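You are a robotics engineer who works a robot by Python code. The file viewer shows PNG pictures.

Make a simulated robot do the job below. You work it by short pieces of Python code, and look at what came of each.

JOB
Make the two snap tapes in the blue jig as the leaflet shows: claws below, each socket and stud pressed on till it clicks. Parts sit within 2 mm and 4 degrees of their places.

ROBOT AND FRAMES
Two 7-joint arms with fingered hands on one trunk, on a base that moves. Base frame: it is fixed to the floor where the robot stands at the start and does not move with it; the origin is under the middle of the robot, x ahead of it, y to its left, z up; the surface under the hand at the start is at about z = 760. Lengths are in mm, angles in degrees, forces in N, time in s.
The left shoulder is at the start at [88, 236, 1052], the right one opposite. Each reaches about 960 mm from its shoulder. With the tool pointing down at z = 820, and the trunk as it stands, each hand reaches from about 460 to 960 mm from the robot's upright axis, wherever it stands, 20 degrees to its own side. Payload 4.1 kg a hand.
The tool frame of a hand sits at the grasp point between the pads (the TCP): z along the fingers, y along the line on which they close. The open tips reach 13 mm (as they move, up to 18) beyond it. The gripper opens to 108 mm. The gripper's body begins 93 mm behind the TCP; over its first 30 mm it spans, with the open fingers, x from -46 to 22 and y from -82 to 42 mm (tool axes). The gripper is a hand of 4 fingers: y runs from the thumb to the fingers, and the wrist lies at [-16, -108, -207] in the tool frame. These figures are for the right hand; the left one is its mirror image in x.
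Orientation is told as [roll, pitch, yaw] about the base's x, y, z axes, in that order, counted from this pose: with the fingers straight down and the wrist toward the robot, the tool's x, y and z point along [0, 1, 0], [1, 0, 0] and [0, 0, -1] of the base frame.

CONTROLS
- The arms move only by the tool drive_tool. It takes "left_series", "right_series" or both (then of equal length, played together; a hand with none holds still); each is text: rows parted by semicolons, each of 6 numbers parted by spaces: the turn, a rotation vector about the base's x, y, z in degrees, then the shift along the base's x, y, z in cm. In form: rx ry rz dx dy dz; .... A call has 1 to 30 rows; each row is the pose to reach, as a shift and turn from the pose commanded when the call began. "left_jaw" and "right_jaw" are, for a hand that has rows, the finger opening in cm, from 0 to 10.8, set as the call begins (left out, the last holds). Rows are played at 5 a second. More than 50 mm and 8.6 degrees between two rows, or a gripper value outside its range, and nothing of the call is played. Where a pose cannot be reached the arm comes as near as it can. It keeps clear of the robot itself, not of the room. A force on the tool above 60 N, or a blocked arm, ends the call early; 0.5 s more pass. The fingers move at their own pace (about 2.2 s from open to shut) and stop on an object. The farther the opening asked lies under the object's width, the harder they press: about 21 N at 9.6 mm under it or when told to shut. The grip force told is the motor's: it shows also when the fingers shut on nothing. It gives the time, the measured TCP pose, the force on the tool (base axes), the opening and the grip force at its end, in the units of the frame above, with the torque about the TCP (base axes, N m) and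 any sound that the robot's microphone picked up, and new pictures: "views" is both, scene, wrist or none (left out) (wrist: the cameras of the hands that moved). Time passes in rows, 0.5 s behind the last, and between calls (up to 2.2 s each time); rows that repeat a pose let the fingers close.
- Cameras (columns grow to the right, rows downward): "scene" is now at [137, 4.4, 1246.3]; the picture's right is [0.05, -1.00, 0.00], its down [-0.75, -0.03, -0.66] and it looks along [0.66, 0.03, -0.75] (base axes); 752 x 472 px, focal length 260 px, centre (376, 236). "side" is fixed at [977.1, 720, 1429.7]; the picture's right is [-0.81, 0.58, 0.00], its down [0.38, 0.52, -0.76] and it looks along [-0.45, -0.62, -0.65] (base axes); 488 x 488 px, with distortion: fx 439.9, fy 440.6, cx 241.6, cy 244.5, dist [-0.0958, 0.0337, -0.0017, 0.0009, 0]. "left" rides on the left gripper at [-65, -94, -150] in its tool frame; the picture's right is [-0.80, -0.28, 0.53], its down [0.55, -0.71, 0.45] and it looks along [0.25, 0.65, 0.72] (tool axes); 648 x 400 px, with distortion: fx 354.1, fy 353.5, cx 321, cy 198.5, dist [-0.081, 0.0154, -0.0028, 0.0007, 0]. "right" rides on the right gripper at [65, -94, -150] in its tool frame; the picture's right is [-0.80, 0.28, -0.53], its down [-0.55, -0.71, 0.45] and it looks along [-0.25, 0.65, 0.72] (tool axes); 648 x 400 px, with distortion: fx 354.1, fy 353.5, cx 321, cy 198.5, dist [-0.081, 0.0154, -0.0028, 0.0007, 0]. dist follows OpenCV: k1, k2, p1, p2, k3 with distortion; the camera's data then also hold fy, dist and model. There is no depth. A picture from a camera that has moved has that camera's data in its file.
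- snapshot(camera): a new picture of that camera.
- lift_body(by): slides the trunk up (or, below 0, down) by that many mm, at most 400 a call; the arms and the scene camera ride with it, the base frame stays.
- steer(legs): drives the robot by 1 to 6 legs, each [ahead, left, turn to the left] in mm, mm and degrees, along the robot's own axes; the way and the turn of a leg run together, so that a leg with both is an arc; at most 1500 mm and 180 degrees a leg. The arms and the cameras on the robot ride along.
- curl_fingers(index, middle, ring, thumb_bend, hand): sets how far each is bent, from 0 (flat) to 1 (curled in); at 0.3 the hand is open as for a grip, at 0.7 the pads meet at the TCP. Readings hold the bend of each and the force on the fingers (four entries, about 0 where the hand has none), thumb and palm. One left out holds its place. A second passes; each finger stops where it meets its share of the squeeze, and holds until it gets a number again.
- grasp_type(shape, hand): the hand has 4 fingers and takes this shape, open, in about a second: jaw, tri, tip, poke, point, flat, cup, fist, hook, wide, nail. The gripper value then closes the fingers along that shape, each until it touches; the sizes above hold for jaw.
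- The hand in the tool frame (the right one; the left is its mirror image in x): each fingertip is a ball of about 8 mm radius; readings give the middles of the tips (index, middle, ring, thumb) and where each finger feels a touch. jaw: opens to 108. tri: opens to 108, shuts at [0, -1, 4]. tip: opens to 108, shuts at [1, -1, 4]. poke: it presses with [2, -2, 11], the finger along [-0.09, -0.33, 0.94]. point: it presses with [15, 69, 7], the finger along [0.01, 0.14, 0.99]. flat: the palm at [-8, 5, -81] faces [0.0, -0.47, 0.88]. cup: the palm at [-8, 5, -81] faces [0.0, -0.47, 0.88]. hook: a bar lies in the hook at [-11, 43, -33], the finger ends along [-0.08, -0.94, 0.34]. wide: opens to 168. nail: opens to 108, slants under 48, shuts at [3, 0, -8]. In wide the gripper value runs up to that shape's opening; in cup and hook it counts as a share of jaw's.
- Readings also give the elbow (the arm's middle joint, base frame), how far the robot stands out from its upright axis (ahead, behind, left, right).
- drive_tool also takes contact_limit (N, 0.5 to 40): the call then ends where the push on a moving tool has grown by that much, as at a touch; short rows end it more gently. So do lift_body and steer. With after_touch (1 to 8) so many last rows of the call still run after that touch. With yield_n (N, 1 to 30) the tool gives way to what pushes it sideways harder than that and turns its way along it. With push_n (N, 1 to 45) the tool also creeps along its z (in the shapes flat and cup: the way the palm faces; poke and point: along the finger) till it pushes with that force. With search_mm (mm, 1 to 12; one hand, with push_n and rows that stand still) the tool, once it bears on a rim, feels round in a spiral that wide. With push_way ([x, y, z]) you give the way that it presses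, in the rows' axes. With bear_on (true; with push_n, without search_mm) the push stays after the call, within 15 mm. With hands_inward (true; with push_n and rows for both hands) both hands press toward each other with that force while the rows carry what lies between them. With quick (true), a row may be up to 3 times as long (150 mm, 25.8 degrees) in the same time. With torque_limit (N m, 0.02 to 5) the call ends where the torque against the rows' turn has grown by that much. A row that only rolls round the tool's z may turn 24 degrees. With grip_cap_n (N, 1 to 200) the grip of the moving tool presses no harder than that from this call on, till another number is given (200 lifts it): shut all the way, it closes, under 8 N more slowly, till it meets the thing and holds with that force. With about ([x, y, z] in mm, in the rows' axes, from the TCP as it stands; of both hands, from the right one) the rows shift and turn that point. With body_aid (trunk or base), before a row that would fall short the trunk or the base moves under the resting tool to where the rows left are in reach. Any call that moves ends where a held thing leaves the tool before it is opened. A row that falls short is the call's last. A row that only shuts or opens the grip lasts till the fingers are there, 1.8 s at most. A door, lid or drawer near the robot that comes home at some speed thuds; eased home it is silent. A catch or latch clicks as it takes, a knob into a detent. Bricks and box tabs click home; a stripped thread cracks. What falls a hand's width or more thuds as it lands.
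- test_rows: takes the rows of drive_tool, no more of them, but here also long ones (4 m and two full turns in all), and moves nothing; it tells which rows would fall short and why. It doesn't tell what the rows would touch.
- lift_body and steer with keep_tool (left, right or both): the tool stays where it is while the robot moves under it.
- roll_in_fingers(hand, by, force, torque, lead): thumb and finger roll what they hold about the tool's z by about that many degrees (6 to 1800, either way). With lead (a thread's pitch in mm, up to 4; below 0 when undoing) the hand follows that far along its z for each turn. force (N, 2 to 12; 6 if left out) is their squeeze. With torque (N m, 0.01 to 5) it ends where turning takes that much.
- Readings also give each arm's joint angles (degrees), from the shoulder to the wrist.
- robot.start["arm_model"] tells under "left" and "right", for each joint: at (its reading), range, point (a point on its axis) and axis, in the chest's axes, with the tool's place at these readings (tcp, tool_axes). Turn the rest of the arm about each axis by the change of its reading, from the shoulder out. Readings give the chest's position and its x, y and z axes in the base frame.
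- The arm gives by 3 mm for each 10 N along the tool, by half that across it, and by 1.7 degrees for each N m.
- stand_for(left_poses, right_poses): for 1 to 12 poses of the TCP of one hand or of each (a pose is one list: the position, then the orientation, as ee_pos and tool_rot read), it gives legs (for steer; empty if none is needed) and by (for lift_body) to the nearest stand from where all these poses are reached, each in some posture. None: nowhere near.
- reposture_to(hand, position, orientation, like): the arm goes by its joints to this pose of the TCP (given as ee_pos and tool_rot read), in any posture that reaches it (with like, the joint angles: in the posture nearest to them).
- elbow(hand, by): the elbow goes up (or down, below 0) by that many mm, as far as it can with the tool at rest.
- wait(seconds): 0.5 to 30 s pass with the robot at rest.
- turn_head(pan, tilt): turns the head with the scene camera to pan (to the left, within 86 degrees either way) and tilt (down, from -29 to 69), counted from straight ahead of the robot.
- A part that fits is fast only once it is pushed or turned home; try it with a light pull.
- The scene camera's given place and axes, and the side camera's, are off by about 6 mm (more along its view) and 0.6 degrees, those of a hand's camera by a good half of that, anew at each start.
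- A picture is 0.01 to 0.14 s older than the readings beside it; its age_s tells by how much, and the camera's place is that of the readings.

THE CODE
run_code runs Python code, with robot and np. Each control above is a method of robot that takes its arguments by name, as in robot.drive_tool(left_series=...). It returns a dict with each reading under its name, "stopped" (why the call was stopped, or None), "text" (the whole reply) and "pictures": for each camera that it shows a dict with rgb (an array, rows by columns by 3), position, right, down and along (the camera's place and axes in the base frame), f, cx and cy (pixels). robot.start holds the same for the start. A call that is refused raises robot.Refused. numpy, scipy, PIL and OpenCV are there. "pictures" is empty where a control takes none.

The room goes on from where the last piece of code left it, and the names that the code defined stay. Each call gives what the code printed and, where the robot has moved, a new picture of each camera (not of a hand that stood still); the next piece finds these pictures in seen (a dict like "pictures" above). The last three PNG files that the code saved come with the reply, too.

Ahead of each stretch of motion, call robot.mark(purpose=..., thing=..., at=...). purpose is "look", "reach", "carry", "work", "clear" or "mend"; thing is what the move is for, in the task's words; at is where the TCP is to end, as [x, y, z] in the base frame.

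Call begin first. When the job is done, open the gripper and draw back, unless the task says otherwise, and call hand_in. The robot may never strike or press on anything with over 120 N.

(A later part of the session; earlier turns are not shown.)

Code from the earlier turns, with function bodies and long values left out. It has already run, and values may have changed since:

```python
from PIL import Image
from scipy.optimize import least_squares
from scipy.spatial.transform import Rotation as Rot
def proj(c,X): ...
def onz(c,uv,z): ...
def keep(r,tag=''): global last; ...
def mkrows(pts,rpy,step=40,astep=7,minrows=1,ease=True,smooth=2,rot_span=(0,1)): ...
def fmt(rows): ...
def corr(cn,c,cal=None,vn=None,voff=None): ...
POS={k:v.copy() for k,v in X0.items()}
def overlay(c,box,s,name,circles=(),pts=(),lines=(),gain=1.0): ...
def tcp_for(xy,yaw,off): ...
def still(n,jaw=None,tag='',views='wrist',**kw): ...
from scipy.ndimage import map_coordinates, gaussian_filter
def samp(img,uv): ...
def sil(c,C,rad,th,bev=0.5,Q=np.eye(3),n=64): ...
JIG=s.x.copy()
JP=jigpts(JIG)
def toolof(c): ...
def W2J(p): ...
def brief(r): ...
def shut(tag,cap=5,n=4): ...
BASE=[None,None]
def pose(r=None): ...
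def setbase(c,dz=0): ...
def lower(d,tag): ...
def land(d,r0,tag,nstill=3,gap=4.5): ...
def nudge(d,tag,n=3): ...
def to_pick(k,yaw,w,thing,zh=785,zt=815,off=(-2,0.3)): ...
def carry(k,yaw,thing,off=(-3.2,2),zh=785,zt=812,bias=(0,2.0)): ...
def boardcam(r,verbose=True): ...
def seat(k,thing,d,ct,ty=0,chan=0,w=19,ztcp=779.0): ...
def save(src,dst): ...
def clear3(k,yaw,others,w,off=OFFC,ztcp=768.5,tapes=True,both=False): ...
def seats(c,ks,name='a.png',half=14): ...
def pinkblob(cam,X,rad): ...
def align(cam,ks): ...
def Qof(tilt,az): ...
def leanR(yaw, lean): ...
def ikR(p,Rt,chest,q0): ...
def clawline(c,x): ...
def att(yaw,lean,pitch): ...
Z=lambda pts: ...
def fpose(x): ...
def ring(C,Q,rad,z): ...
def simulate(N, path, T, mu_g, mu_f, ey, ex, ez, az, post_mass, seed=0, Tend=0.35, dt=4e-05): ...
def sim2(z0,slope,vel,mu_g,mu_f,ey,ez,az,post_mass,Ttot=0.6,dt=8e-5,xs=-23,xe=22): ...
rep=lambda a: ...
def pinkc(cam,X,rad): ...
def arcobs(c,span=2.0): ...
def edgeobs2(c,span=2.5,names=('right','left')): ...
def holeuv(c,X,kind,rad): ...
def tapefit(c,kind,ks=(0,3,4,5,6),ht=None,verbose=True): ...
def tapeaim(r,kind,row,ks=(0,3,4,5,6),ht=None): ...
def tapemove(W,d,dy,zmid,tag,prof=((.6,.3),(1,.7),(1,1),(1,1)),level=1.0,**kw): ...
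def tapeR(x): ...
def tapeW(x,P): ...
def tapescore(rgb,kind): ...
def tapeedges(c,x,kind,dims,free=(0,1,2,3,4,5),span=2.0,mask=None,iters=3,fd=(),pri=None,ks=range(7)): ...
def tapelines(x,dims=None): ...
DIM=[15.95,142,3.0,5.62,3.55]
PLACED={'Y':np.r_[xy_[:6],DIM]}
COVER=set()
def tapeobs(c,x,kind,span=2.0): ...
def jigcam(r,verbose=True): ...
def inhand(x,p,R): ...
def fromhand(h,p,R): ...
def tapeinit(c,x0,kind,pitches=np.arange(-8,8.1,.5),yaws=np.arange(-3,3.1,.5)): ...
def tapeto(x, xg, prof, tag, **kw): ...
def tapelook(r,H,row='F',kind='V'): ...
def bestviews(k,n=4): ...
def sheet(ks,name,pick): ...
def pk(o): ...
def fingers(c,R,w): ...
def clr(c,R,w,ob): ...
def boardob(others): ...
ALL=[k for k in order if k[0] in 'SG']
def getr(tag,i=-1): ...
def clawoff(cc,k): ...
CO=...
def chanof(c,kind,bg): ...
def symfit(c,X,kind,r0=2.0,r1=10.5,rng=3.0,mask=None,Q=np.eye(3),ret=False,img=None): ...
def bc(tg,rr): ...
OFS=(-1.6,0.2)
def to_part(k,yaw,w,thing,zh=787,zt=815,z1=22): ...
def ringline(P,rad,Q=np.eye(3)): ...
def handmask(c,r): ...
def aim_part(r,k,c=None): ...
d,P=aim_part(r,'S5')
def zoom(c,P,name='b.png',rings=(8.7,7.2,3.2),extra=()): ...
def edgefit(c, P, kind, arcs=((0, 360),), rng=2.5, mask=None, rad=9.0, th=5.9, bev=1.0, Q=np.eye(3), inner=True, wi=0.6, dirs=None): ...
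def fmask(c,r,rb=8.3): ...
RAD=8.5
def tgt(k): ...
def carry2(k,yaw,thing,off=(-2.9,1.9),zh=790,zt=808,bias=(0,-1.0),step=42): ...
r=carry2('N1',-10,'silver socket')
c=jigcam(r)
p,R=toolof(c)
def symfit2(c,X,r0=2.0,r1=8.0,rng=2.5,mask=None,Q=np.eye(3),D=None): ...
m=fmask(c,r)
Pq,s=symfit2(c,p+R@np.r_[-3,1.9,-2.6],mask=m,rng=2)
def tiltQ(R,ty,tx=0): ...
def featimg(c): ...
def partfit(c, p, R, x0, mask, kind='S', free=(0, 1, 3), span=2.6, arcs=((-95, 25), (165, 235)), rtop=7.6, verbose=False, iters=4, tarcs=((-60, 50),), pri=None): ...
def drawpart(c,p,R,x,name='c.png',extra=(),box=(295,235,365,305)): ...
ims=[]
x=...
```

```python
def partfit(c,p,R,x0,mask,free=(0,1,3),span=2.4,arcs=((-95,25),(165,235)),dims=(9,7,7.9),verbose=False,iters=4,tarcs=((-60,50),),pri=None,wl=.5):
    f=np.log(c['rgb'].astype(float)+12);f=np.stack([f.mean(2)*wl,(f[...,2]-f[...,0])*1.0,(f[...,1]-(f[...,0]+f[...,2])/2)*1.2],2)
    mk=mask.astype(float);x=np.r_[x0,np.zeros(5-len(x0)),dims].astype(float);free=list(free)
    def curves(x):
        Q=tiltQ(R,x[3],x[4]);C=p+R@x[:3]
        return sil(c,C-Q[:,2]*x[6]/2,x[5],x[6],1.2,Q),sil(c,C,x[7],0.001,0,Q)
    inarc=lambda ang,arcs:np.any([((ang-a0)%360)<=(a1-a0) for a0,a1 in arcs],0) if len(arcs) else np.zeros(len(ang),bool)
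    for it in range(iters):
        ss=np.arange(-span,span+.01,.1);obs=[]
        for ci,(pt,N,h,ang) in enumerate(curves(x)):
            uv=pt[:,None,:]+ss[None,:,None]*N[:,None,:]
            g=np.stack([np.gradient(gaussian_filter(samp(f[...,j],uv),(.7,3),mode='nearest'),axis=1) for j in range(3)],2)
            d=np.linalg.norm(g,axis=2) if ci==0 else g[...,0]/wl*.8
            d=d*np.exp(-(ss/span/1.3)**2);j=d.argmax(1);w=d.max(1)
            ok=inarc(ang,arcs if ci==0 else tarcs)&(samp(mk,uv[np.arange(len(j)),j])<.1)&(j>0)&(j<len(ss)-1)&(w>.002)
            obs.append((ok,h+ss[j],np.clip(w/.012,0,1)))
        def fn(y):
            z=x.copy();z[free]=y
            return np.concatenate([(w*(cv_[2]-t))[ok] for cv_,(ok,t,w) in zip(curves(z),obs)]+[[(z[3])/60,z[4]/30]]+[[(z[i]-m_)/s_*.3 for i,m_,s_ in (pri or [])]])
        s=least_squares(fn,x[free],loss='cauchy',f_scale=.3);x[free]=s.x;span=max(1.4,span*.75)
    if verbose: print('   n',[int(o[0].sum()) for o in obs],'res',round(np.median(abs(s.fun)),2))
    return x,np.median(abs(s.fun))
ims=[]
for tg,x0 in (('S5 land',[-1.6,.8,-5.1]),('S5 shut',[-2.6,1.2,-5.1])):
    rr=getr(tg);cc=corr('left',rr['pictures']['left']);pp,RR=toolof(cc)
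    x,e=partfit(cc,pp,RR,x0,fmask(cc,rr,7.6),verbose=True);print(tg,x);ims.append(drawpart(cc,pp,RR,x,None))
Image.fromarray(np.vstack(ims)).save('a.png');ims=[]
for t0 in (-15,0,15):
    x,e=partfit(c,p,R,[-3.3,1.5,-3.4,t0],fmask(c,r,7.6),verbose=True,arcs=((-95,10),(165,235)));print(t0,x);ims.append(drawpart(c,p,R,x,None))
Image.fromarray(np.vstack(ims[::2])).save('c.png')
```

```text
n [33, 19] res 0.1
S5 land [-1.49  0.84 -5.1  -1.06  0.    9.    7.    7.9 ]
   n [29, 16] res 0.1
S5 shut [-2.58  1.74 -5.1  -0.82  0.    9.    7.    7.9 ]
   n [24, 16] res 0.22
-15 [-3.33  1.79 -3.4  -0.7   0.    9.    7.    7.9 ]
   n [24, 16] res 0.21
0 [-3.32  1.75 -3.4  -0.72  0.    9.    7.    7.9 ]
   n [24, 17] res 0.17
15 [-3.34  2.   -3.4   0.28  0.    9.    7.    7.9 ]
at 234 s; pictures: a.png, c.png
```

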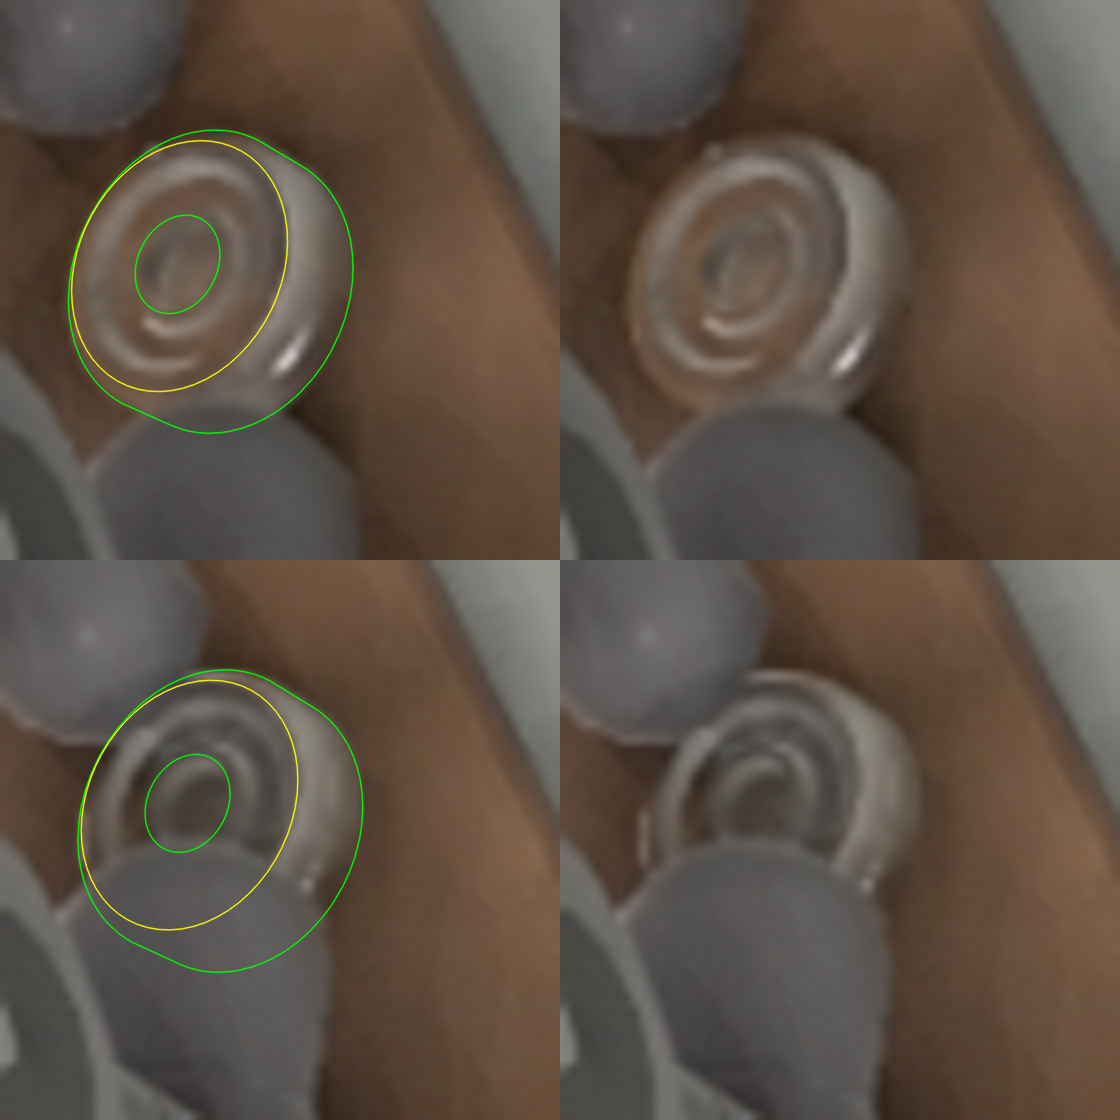

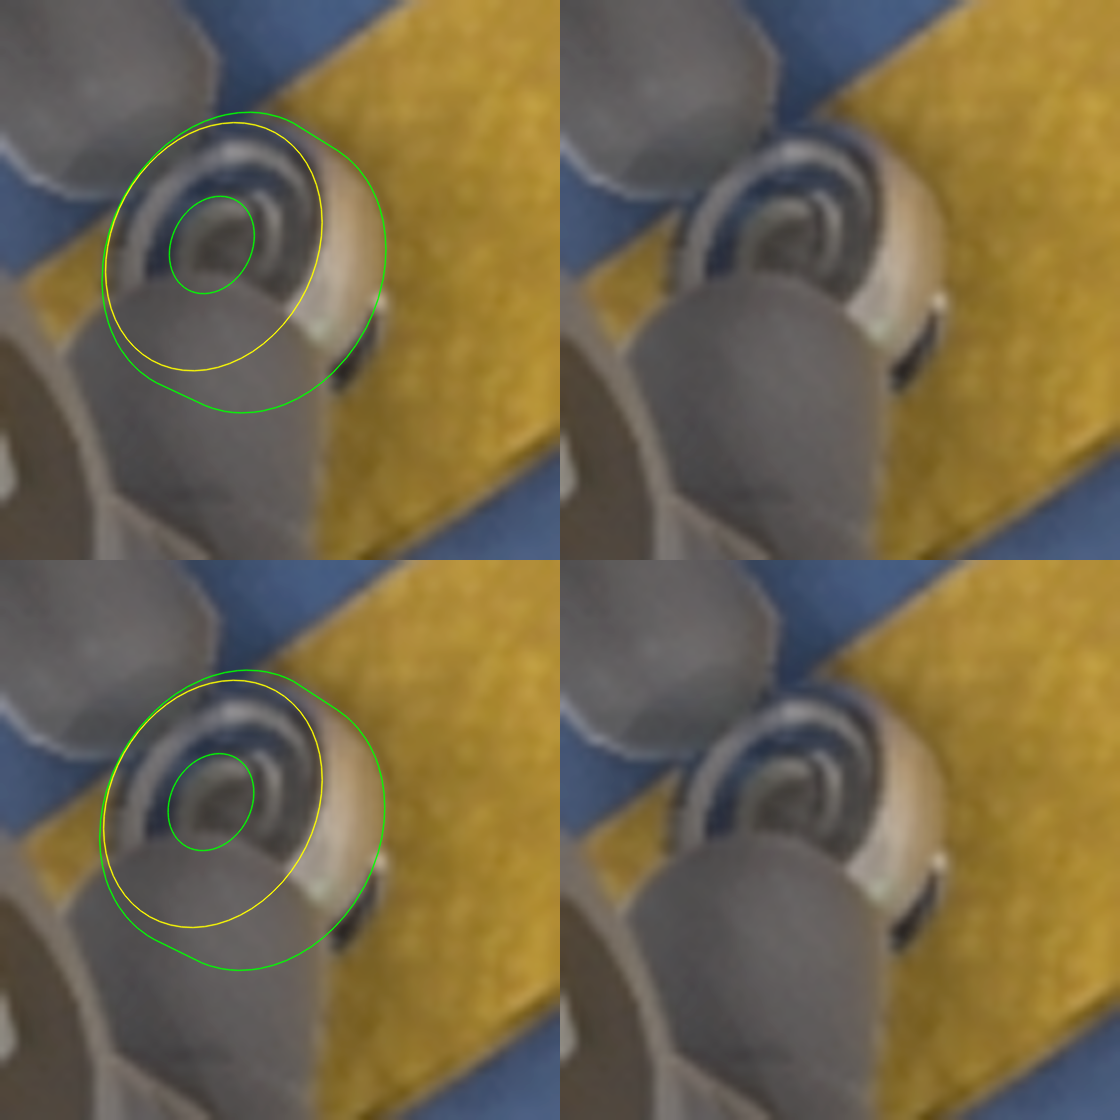

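```python
def aim2(r,k,x0,kind='S',name='c.png',**kw):
    c=jigcam(r);setbase(c);p,R=toolof(c)
    x,e=partfit(c,p,R,x0,fmask(c,r,7.6),arcs=((-95,10),(165,235)),**kw)
    Q=tiltQ(R,x[3],x[4]);B=p+R@x[:3]-Q[:,2]*x[6]
    d=np.r_[(tgt(k)-B)[:2],JIG[2]-B[2]]
    print('held',x[:5],'fit',round(e,2),'tcp',p,'d',d)
    drawpart(c,p,R,x,name,extra=[(tgt(k)+[0,0,2.8],9)])
    return d,x
d,x=aim2(r,'N1',[-3.3,1.8,-3.2,0])
r=lower([d[0],d[1],d[2]+6.6],'N1 low');d,x=aim2(r,'N1',x[:4])
```

```text
jig corr [ 0.3  -1.64 -0.5  -0.04 -0.08 -0.05] {'far': (16, -0.14), 'sin': (15, -0.08), 'sout': (14, 0.01)} arcs 0  {'Y': (80, 0.12), 'V': (54, 0.22)}
held [-3.26  1.93 -3.2  -0.47  0.  ] fit 0.22 tcp [440.74  -7.99 790.04] d [ 0.21  2.53 -9.65]
t 235.6 stop None pos [439.77  -5.91 788.07] rot [ 0.01  0.03 -9.97] F [-0.1, 0.5, -0.2] T [0.01, 0.02, 0.0] w 7.1 g 2.8 ff [3.0, 0.0, 0.0, 0.1, 2.9, 0.0]
   tips [-2.1, 13.3, -7.2] [-2.1, -10.8, -7.1] touch [[-2.2, 11.4, 0.2], None, None, [-3.6, -7.0, -0.3]] meanF None
jig corr [ 1.32 -0.02 -0.5  -0.03 -0.06 -0.04] {'far': (16, -0.16), 'sin': (14, -0.05), 'sout': (14, 0.0)} arcs 0  {'Y': (77, 0.11), 'V': (56, 0.22)}
held [-3.5   1.64 -3.2   1.72  0.  ] fit 0.1 tcp [441.26  -6.06 787.65] d [-0.03  0.53 -7.26]
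at 236 s; pictures: scene, side, c.png
```

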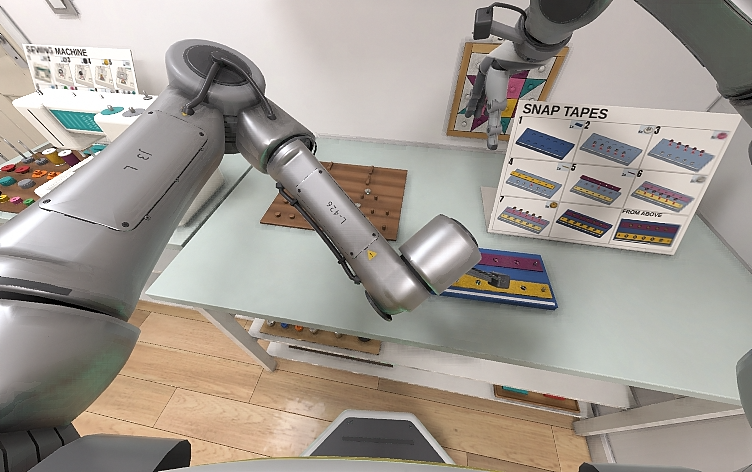

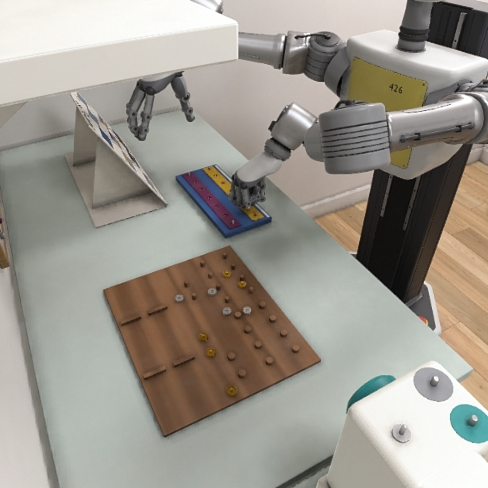

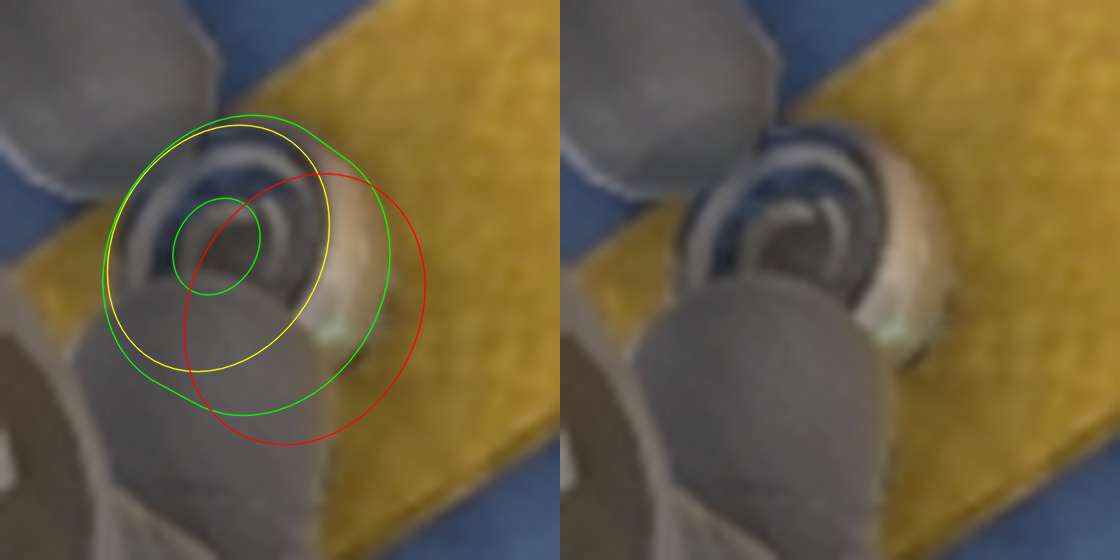

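```python
p,_=pose();robot.mark(purpose='work',thing='silver socket',at=list(p+[0,.5,-4.5]))
rows=[np.r_[0,0,0,0,.06,0]]*5
r=keep(robot.drive_tool(left_series=fmt(rows),push_n=4,views='wrist'),'N1 touch');brief(r)
print([l for l in r['text'].split('\n') if not l.startswith(('left','right','chest','trunk','robot','stands','head'))])
d,x=aim2(r,'N1',x[:4])
```

```text
t 237.1 stop None pos [441.49  -4.33 783.68] rot [-0.04 -0.08 -9.93] F [0.2, -0.2, 2.9] T [-0.02, -0.04, -0.01] w 9.1 g 4.3 ff [6.9, 0.0, 0.0, 0.0, 5.7, 0.0]
   > heard: snap
   tips [-1.1, 14.0, -7.7] [-2.0, -12.0, -9.6] touch [[-1.9, 10.8, 0.3], None, None, [-2.5, -6.7, -1.4]] meanF [-0.42, 0.14, 2.47]
['t: 237.1', 'heard: snap']
jig corr [-0.35 -1.17  0.19 -0.06 -0.12 -0.19] {'far': (15, -0.16), 'sin': (14, -0.17), 'sout': (14, -0.19)} arcs 0  {'Y': (77, 0.14), 'V': (51, 0.24)}
held [-3.11  1.84 -3.2  -0.78  0.  ] fit 0.11 tcp [441.6   -5.97 784.03] d [-0.58  0.4  -3.65]
at 237 s; pictures: scene, left, side, c.png
```

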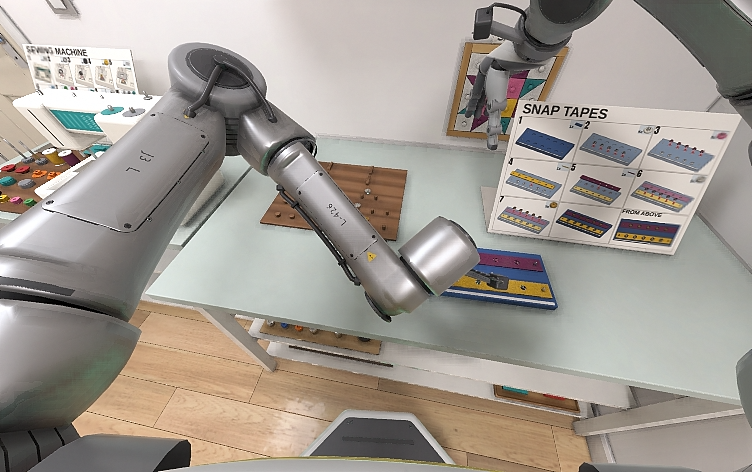

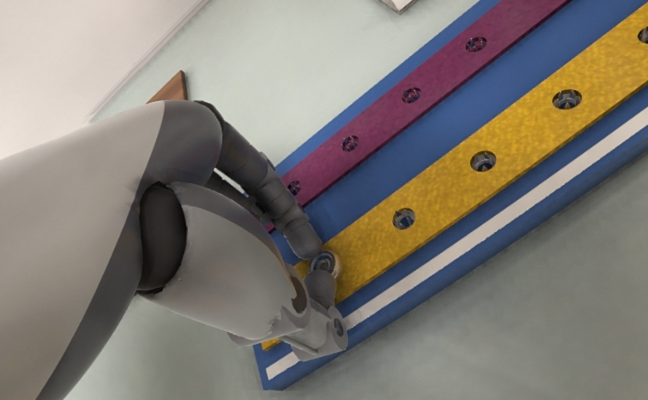

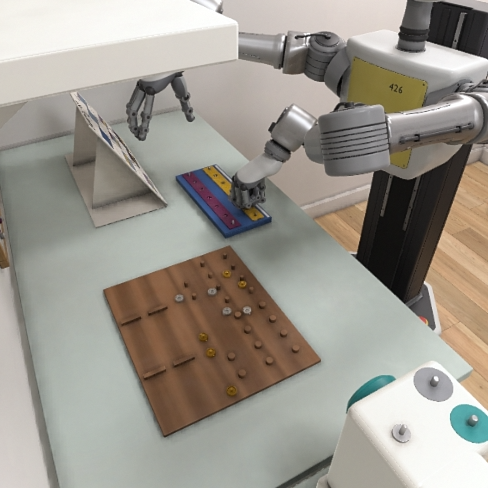

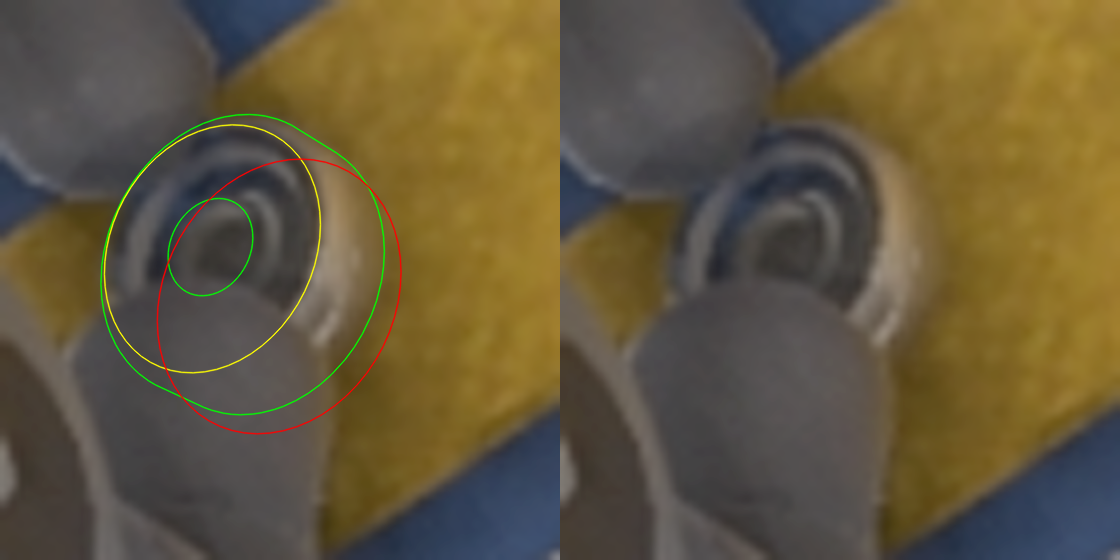

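```python
def heard(r): return [l for l in r['text'].split('\n') if not l.startswith(('t:','left','right','chest','trunk','robot','stands','head pan'))]
r=still(3,push_n=10,tag='N1 press');print(heard(r))
d,x=aim2(r,'N1',x[:4])
c=jigcam(r,False);p,R=toolof(c);print('top seen at z 9.8:',W2J(onz(c,proj(c,p+R@x[:3]),JIG[2]+9.8))-W2J(tgt('N1')))
r0=getr('N1 touch');c0=jigcam(r0,False);p0,R0_=toolof(c0);print('before',W2J(onz(c0,proj(c0,p0+R0_@np.array([-3.11,1.84,-3.2])),JIG[2]+9.8))-W2J(tgt('N1')))
```

```text
t 238.2 stop None pos [440.79  -3.75 784.12] rot [-0.14 -0.17 -9.94] F [0.8, 0.1, 6.9] T [0.06, -0.01, 0.0] w 10.2 g 4.7 ff [9.8, 0.0, 0.0, 0.1, 7.1, 0.1]
   tips [-3.0, 14.1, -8.2] [-2.0, -12.0, -9.6] touch [[-3.1, 10.1, -0.9], None, None, [-3.4, -6.5, -1.1]] meanF [-0.29, 0.01, 7.34]
[]
jig corr [ 0.59 -2.1  -0.99 -0.01 -0.13 -0.13] {'far': (15, -0.18), 'sin': (14, -0.07), 'sout': (14, -0.04)} arcs 0  {'Y': (77, 0.12), 'V': (51, 0.26)}
held [-3.22  1.55 -3.2  -0.55  0.  ] fit 0.1 tcp [441.83  -6.1  783.35] d [-0.51  0.56 -2.97]
top seen at z 9.8: [[ 0.65 -0.35  9.8 ]]
before [[1.17 0.1  9.8 ]]
at 238 s; pictures: scene, side, c.png
```

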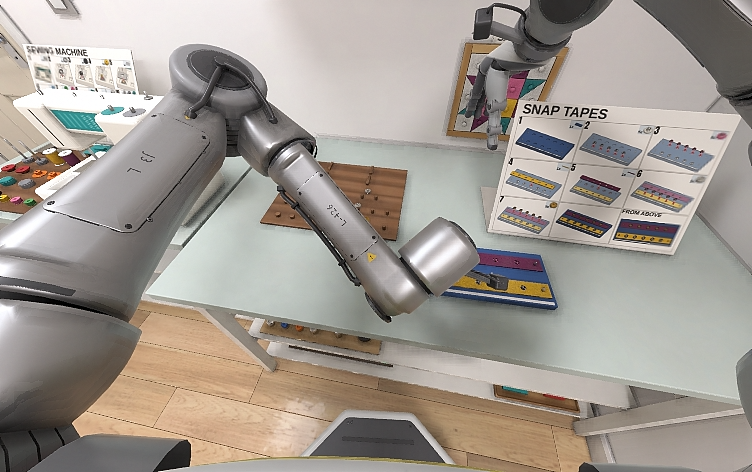

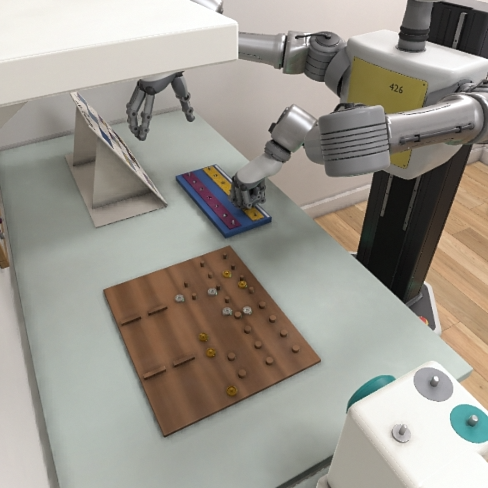

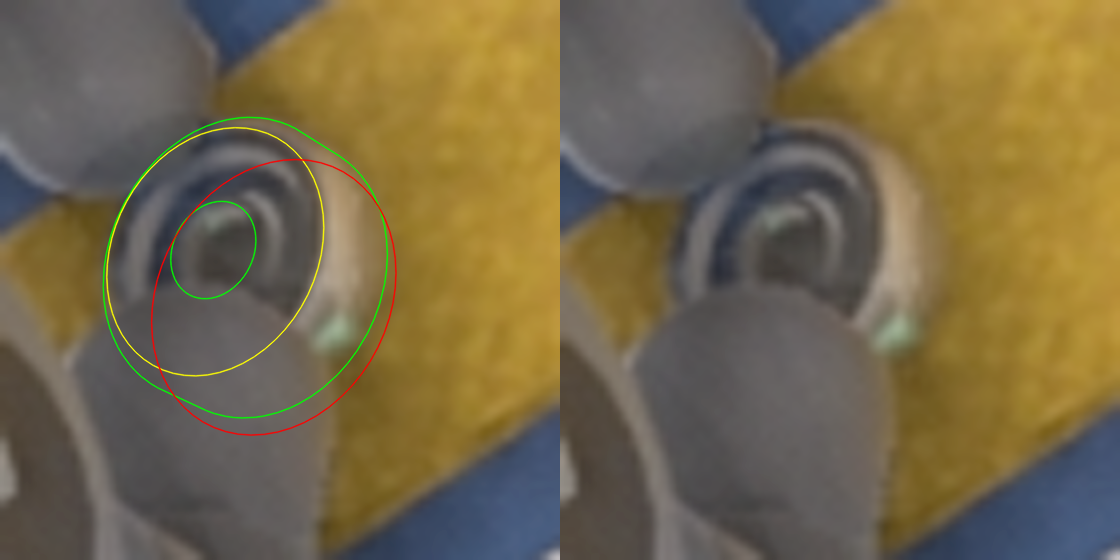

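```python
def letgo(k,thing,w=22,dz=1.5):
    p,_=pose();robot.mark(purpose='clear',thing=thing,at=list(p+[0,0,dz]))
    r=keep(robot.drive_tool(left_series=fmt([np.r_[0,0,0,0,0,dz*s/10] for s in (.5,1)]),left_jaw=w/10,views='wrist'),k+' open');brief(r);print(heard(r))
    COVER.add(('Y' if k[0]=='N' else 'V')+k[1])
    c=jigcam(r);setbase(c);p,R=toolof(c)
    x,e=partfit(c,p,R,np.r_[(tgt(k)+[0,0,9.8]-p)@R,0],fmask(c,r,7.8),arcs=((-100,40),(150,250)))
    print('seat',W2J(p+R@x[:3])-W2J(tgt(k)),'tilt',round(x[3],1),'fit',round(e,2));drawpart(c,p,R,x,'c.png',extra=[(tgt(k)+[0,0,2.8],9)])
    return r
r=letgo('N1','silver socket')
```

```text
t 240.8 stop None pos [439.54  -4.9  781.98] rot [-0.2  -0.25 -9.93] F [-0.9, 0.6, -0.4] T [0.04, -0.02, 0.01] w 22.9 g 0.0 ff [0.0, 0.0, 0.0, 0.1, 0.0, 0.0]
   tips [-2.0, 18.7, -6.3] [-0.1, -20.0, -8.5] touch None meanF None
[]
jig corr [ 2.12 -0.57 -1.51  0.05  0.07 -0.19] {'far': (15, -0.14), 'sin': (14, 0.1), 'sout': (13, 0.15)} arcs 0  {'Y': (76, 0.21), 'V': (50, 0.35)}
seat [ 0.55 -0.53  9.8 ] tilt 1.4 fit 0.1
at 241 s; pictures: scene, left, side, c.png
```

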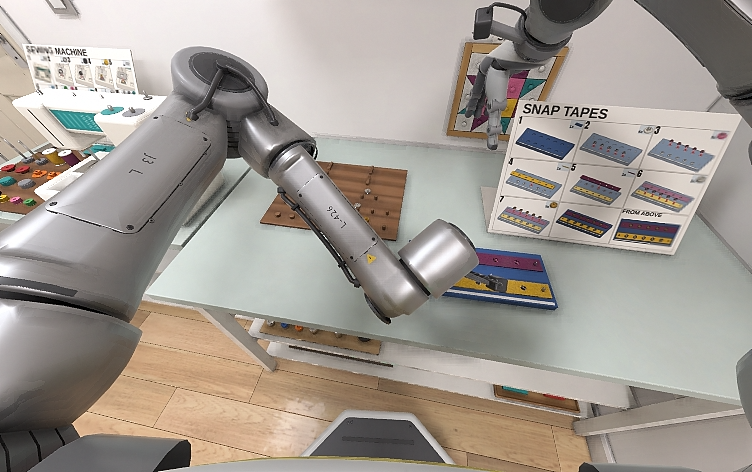

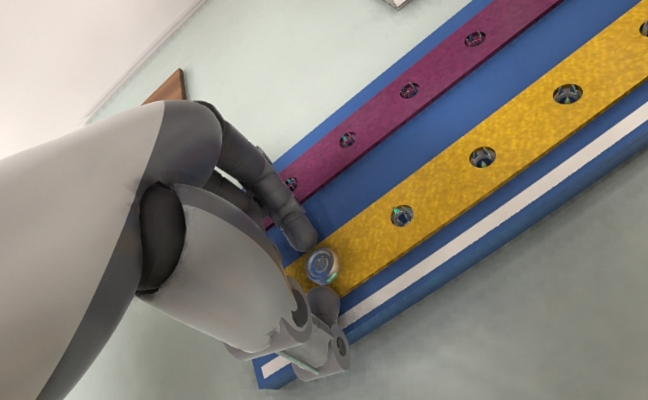

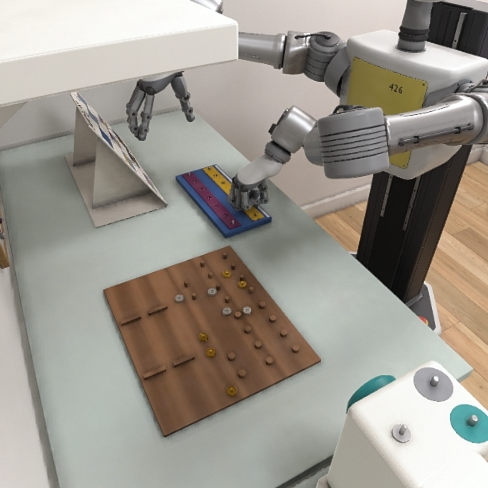

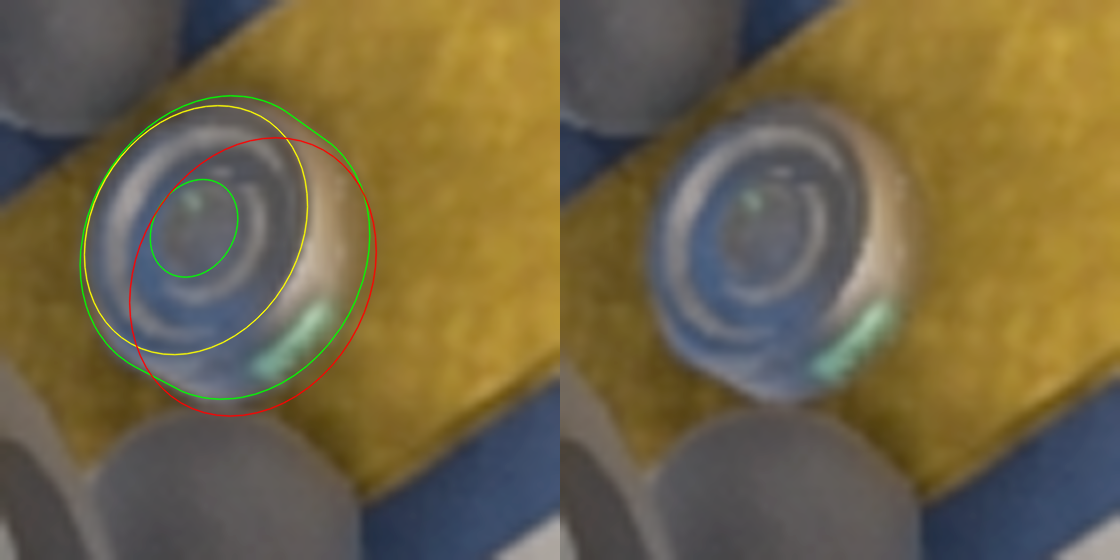

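```python
def retape(r,kind):
    sv=PLACED.pop(kind);c=jigcam(r);PLACED[kind]=sv
    ks=[i for i in range(1,6) if kind+str(i) not in COVER]
    x=tapeedges(c,sv[:6],kind,DIM,free=(0,1,3),ks=ks);print(kind,'moved',x[:6]-sv[:6]);return x
_=retape(r,'Y');_=retape(getr('N1 hover'),'Y')
for k in ALL: POS[k][2]=773.6
def aim_part(r,k):
    c=corr('left',r['pictures']['left']);p,R=toolof(c);m=fmask(c,r,7.8)
    P,s=edgefit(c,POS[k],k[0],mask=m,rad=9,th=7,bev=1.2,rng=3.5,inner=False)
    x,e=partfit(c,p,R,np.r_[(P-p)@R,0],m,free=(0,1),arcs=((0,360),),tarcs=((-60,50),) if k[0]=='S' else ());P2=p+R@x[:3]
    d=np.r_[P2[:2]-(p+R@np.r_[OFS,0])[:2],767.7-p[2]]
    print('part-map',P-POS[k],P2-POS[k],'fit',round(e,2),'d',d,'tcp',p)
    uv=proj(c,P2)[0].astype(int);drawpart(c,p,R,x,'a.png',box=(uv[0]-35,uv[1]-35,uv[0]+35,uv[1]+35))
    return d,P2
r=to_part('S1',6,22,'silver socket');d,P=aim_part(r,'S1')
```

```text
jig corr [ 1.65 -1.08 -1.94  0.06 -0.06 -0.11] {'far': (15, -0.14), 'sin': (14, -0.1), 'sout': (14, -0.06)} arcs 0  {'V': (53, 0.25)}
n {np.str_('L'): 0, np.str_('R'): 0, np.str_('far'): 23, np.str_('h2'): 11, np.str_('h3'): 11, np.str_('h4'): 11, np.str_('h5'): 2, np.str_('near'): 19} med px 0.1 sd [0.02 0.05 0.03]
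Y moved [-0.34 -0.27  0.    0.15  0.    0.  ]
jig corr [ 0.23 -1.76 -0.51 -0.03 -0.09 -0.05] {'far': (16, -0.16), 'sin': (15, -0.08), 'sout': (14, -0.03)} arcs 0  {'V': (54, 0.26)}
n {np.str_('L'): 1, np.str_('R'): 0, np.str_('far'): 24, np.str_('h2'): 11, np.str_('h3'): 11, np.str_('h4'): 11, np.str_('h5'): 5, np.str_('near'): 21} med px 0.1 sd [0.02 0.04 0.03]
Y moved [-0.03 -0.12  0.   -0.05  0.    0.  ]
t 244.1 stop None pos [672.86 240.75 787.88] rot [0.24 0.18 6.07] F [0.4, -0.5, 0.5] T [0.01, -0.03, -0.04] w 22.4 g 0.1 ff [0.1, 0.1, 0.0, 0.0, 0.1, 0.1]
   tips [-2.0, 18.7, -6.3] [-0.1, -20.0, -8.5] touch None meanF None
part-map [-0.1  0.3  0. ] [-0.21  0.13 -0.  ] fit 0.22 d [  0.76  -0.75 -20.18] tcp [672.86 240.75 787.88]
at 244 s; pictures: scene, left, side, a.png
```

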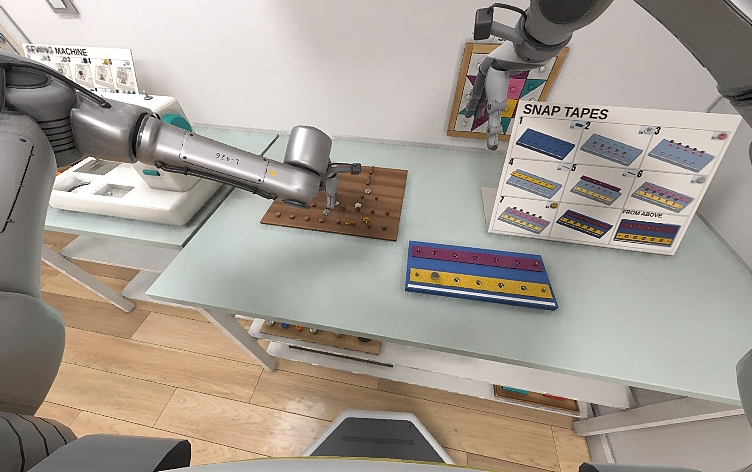

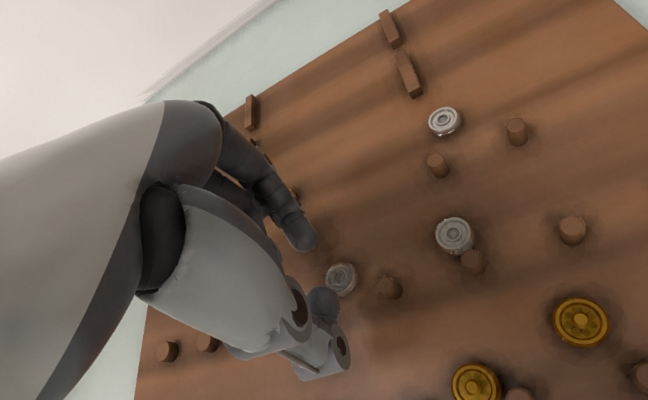

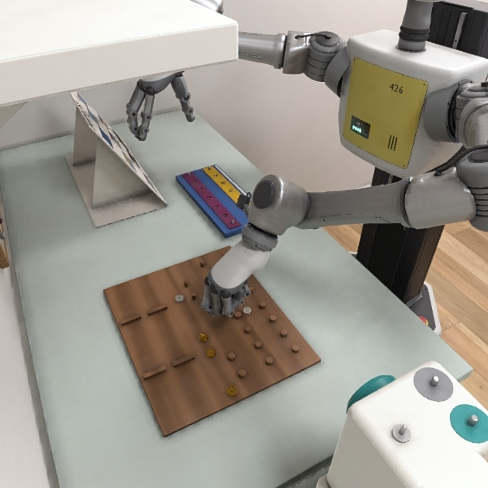

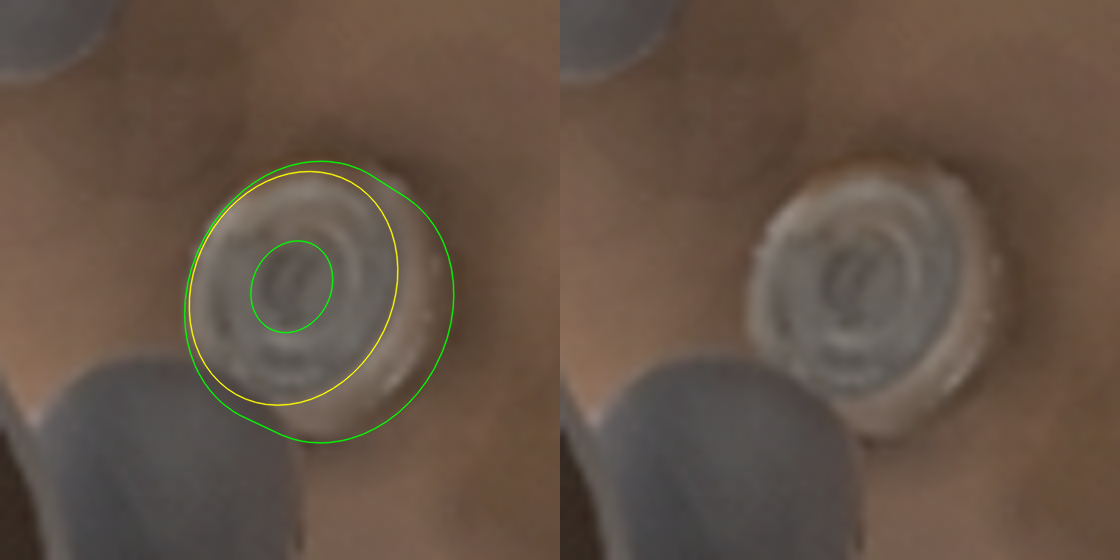

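```python
PLACED['Y'][:6]+=[-.3,-.2,0,.12,0,0]
def grab2(k,d,r0):
    r=land(d,r0,k+' land');c=corr('left',r['pictures']['left']);p,R=toolof(c);ff=r['left_finger forces']
    if ff[0]+ff[4]<1:
        r=still(3,push_n=3,tag=k+' land+');c=corr('left',r['pictures']['left']);p,R=toolof(c);ff=r['left_finger forces']
    ta=((-60,50),) if k[0]=='S' else ()
    m=fmask(c,r,7.8);P,s=edgefit(c,p+R@np.r_[OFS,-5.1],k[0],mask=m,rad=9,th=7,bev=1.2,rng=2.5,inner=False)
    x,e=partfit(c,p,R,np.r_[(P-p)@R,0],m,free=(0,1),arcs=((0,360),),tarcs=ta);print('landed',p,'part',x[:3],round(e,2))
    a=drawpart(c,p,R,x,None);Image.fromarray(a).save('b.png')
    tc=[t for t in (r.get('left_touch') or []) if t]
    if p[2]>771 or ff[0]+ff[4]<1 or any(abs(t[1])>24 or t[2]<-2.5 for t in tc) or abs(x[0]-OFS[0])>1.8: raise RuntimeError('check the landing')
    pm=np.r_[POS[k][:2]-(R@np.r_[x[:2],0])[:2],768.2]
    r=shut(k+' shut');c=corr('left',r['pictures']['left']);p,R=toolof(c)
    x,e=partfit(c,p,R,[x[0]-.8,1.6,-5.1,0],fmask(c,r,7.6),free=(0,1),tarcs=ta);print('shut part',x[:3],round(e,2))
    Image.fromarray(np.vstack([a,drawpart(c,p,R,x,None)])).save('b.png')
    BASE[0]=last;BASE[1]=(pm,R);tc=r.get('left_touch')
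    if not tc or not tc[0] or not tc[3] or r['left_gripper_width']<7: raise RuntimeError('grip?')
    return r,x
r,x=grab2('S1',d,r)
r=carry2('N2',6,'silver socket',off=(x[0]-.7,x[1]),zh=789,bias=(0,0.5))
d,x=aim2(r,'N2',[x[0]-.7,x[1],-3.2,0])
```

```text
t 245.6 stop None pos [674.63 241.18 769.23] rot [ 0.17 -0.08  6.09] F [0.5, 1.9, 3.2] T [-0.03, -0.05, 0.0] w 22.5 g 0.1 ff [3.8, 0.0, 0.0, 0.0, 0.1, 0.0]
   tips [-2.2, 19.2, -7.6] [-0.1, -20.0, -8.5] touch [[-5.1, 15.0, 1.4], None, None, None] meanF [-0.2, 1.46, 3.0]
landed [674.63 241.18 769.23] part [-2.04 -1.52 -5.1 ] 0.11
t 247.5 stop None pos [672.92 241.3  768.54] rot [0.11 0.17 5.99] F [1.1, -0.1, 3.1] T [-0.01, -0.02, 0.01] w 13.1 g 4.9 ff [4.3, 0.0, 0.1, 0.0, 3.8, 0.1]
   tips [-2.2, 13.4, -8.0] [-1.1, -13.0, -8.7] touch [[-2.9, 10.1, -5.4], None, None, [-2.4, -7.9, -5.0]] meanF [1.01, 0.02, 2.69]
shut part [-3.33  1.17 -5.1 ] 0.11
t 252.0 stop None pos [434.11 -49.32 789.16] rot [-0.09  0.09  5.98] F [-0.9, -0.3, -0.4] T [0.0, -0.06, 0.02] w 8.3 g 2.9 ff [3.1, 0.1, 0.0, 0.0, 3.8, 0.0]
   tips [-1.5, 13.0, -7.0] [-1.3, -12.1, -9.4] touch [[-2.8, 9.5, 1.8], None, None, [-2.7, -7.2, -1.2]] meanF None
jig corr [ 0.88 -1.18 -0.27  0.13  0.09  0.04] {'far': (18, -0.18), 'sin': (11, -0.15), 'sout': (11, -0.01), 'sl': (3, -0.04)} arcs 0  {'V': (64, 0.24), 'Y': (63, 0.19)}
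held [-3.96  0.8  -3.2  -0.8   0.  ] fit 0.1 tcp [434.71 -50.12 788.92] d [ 1.6   0.02 -8.52]
at 252 s; pictures: scene, left, side, b.png, c.png
```

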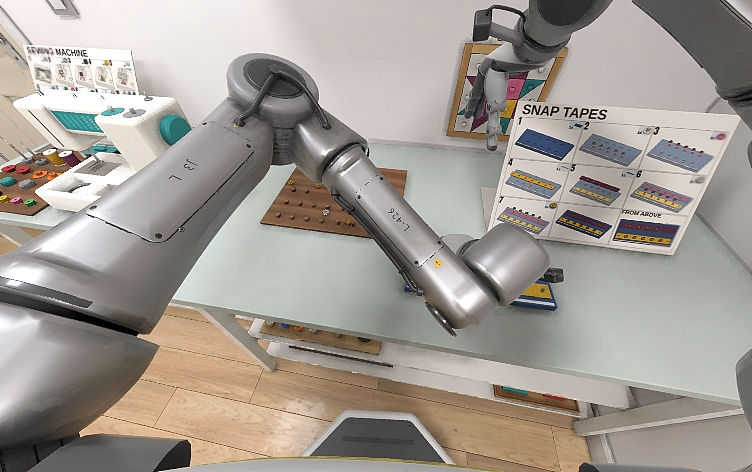

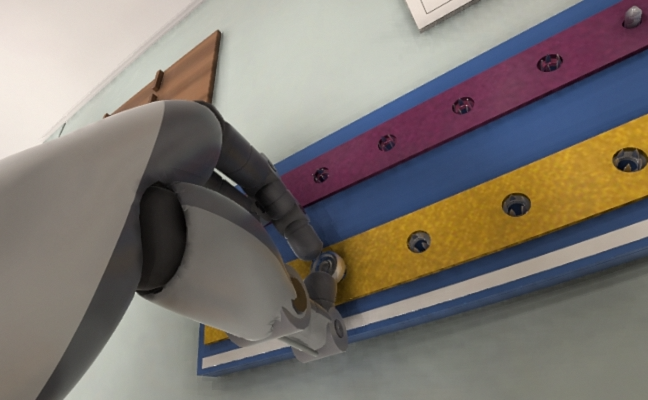

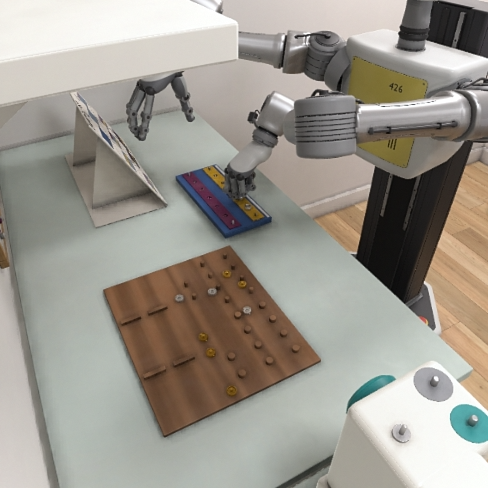

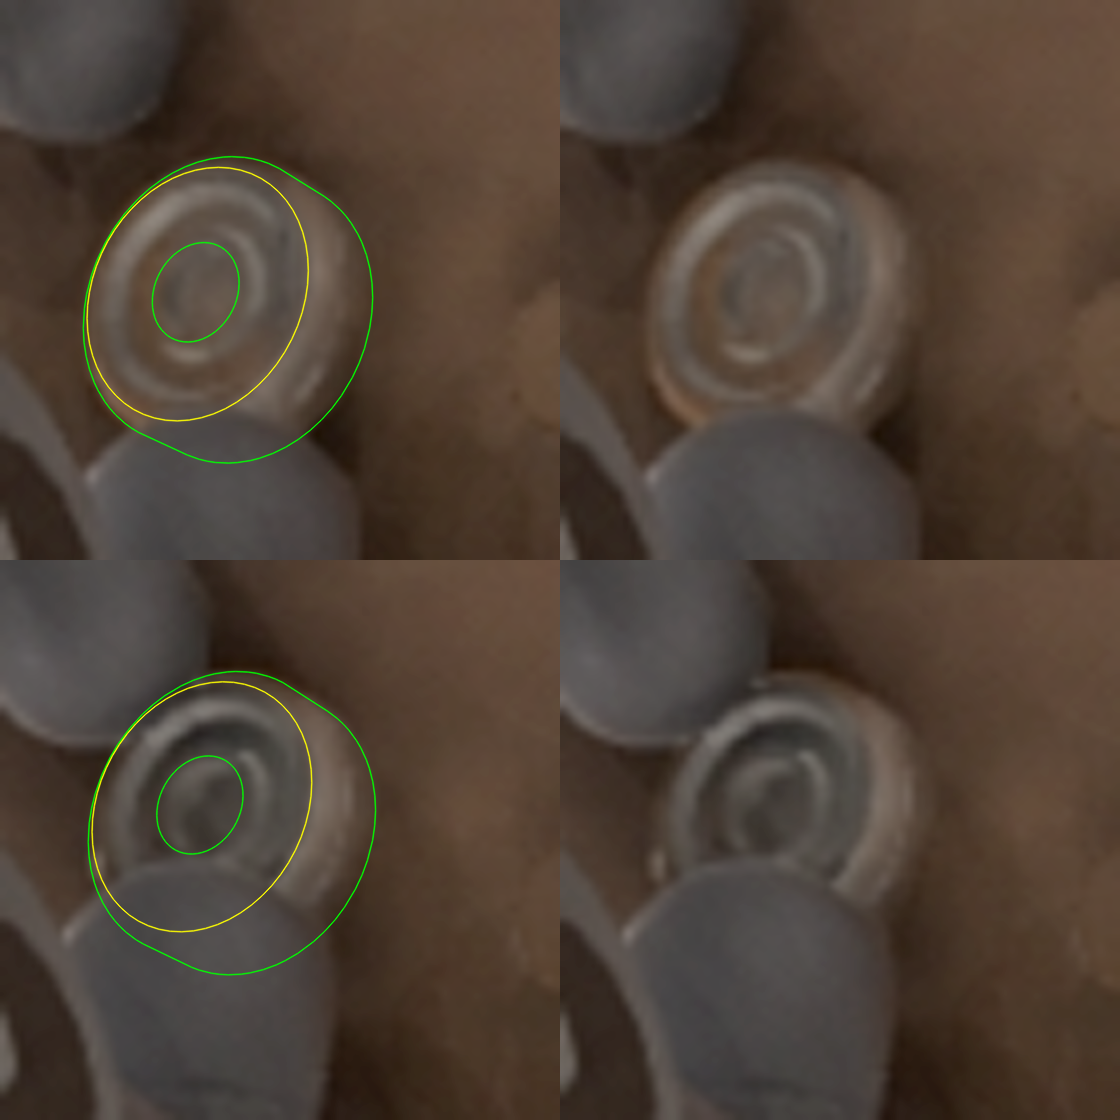

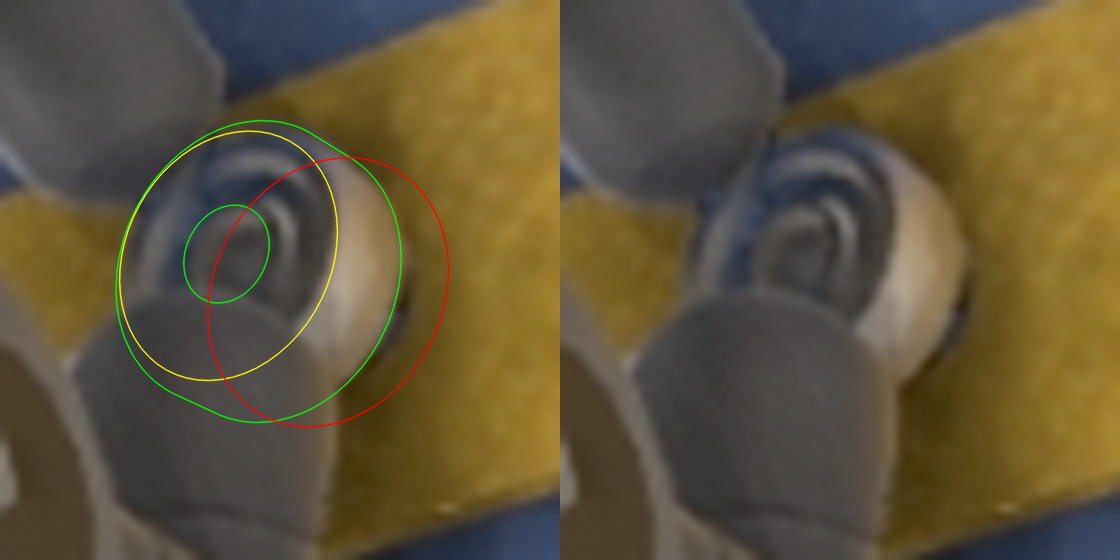

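```python
def press(k,thing,d,F=8,n=6):
    p,_=pose();robot.mark(purpose='work',thing=thing,at=list(p+[d[0],d[1],d[2]+2.8]))
    rows=[np.r_[0,0,0,d[0]/10,d[1]/10,0]]*n
    r=keep(robot.drive_tool(left_series=fmt(rows),push_n=F,views='wrist'),k+' press');brief(r);return r
r=lower([d[0]-.1,d[1]-.1,d[2]+6.9],'N2 low');d,x=aim2(r,'N2',[x[0],x[1],-2.9,0])
if np.hypot(d[0],d[1])<1.0:
    r=press('N2','silver socket',d*[.8,.8,1]);d,x=aim2(r,'N2',[x[0],x[1],-3.2,0],name='b.png')
```

```text
t 253.3 stop None pos [435.47 -48.55 787.49] rot [0.07 0.17 6.04] F [0.3, -0.7, 0.0] T [0.0, 0.0, -0.02] w 8.0 g 2.5 ff [3.0, 0.0, 0.1, 0.1, 3.9, 0.1]
   tips [-1.5, 13.0, -7.0] [-0.6, -12.0, -7.4] touch [[-3.6, 9.1, 1.7], None, None, [-1.8, -6.7, -0.6]] meanF None
jig corr [ 0.62 -3.01 -0.46  0.12 -0.06  0.12] {'far': (18, -0.14), 'sin': (11, -0.3), 'sout': (12, -0.22), 'left': (1, -0.63), 'sl': (3, 0.07)} arcs 0  {'V': (73, 0.21), 'Y': (63, 0.28)}
held [-3.86  0.98 -2.9  -1.19  0.  ] fit 0.1 tcp [436.08 -51.08 787.27] d [ 0.05  0.9  -6.56]
t 255.0 stop None pos [436.53 -48.72 784.62] rot [-0.18  0.05  6.06] F [0.1, -0.7, 8.3] T [-0.06, -0.05, -0.02] w 8.8 g 5.0 ff [10.1, 0.0, 0.0, 0.0, 6.5, 0.1]
   > heard: snap
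   tips [-2.9, 13.3, -7.8] [-1.1, -12.9, -7.9] touch [[-3.3, 8.8, -1.5], None, None, [-2.6, -8.5, -0.7]] meanF [0.08, 0.12, 7.47]
jig corr [ 0.16 -2.56 -0.12  0.21  0.04  0.15] {'far': (18, -0.15), 'sin': (11, -0.15), 'sout': (12, -0.1), 'left': (1, -0.16), 'sl': (3, -0.01)} arcs 0  {'V': (63, 0.23), 'Y': (62, 0.23)}
held [-4.17  0.23 -3.2  -0.71  0.  ] fit 0.09 tcp [436.38 -50.53 784.71] d [ 0.45  0.68 -4.32]
at 255 s; pictures: scene, left, side, c.png, b.png
```

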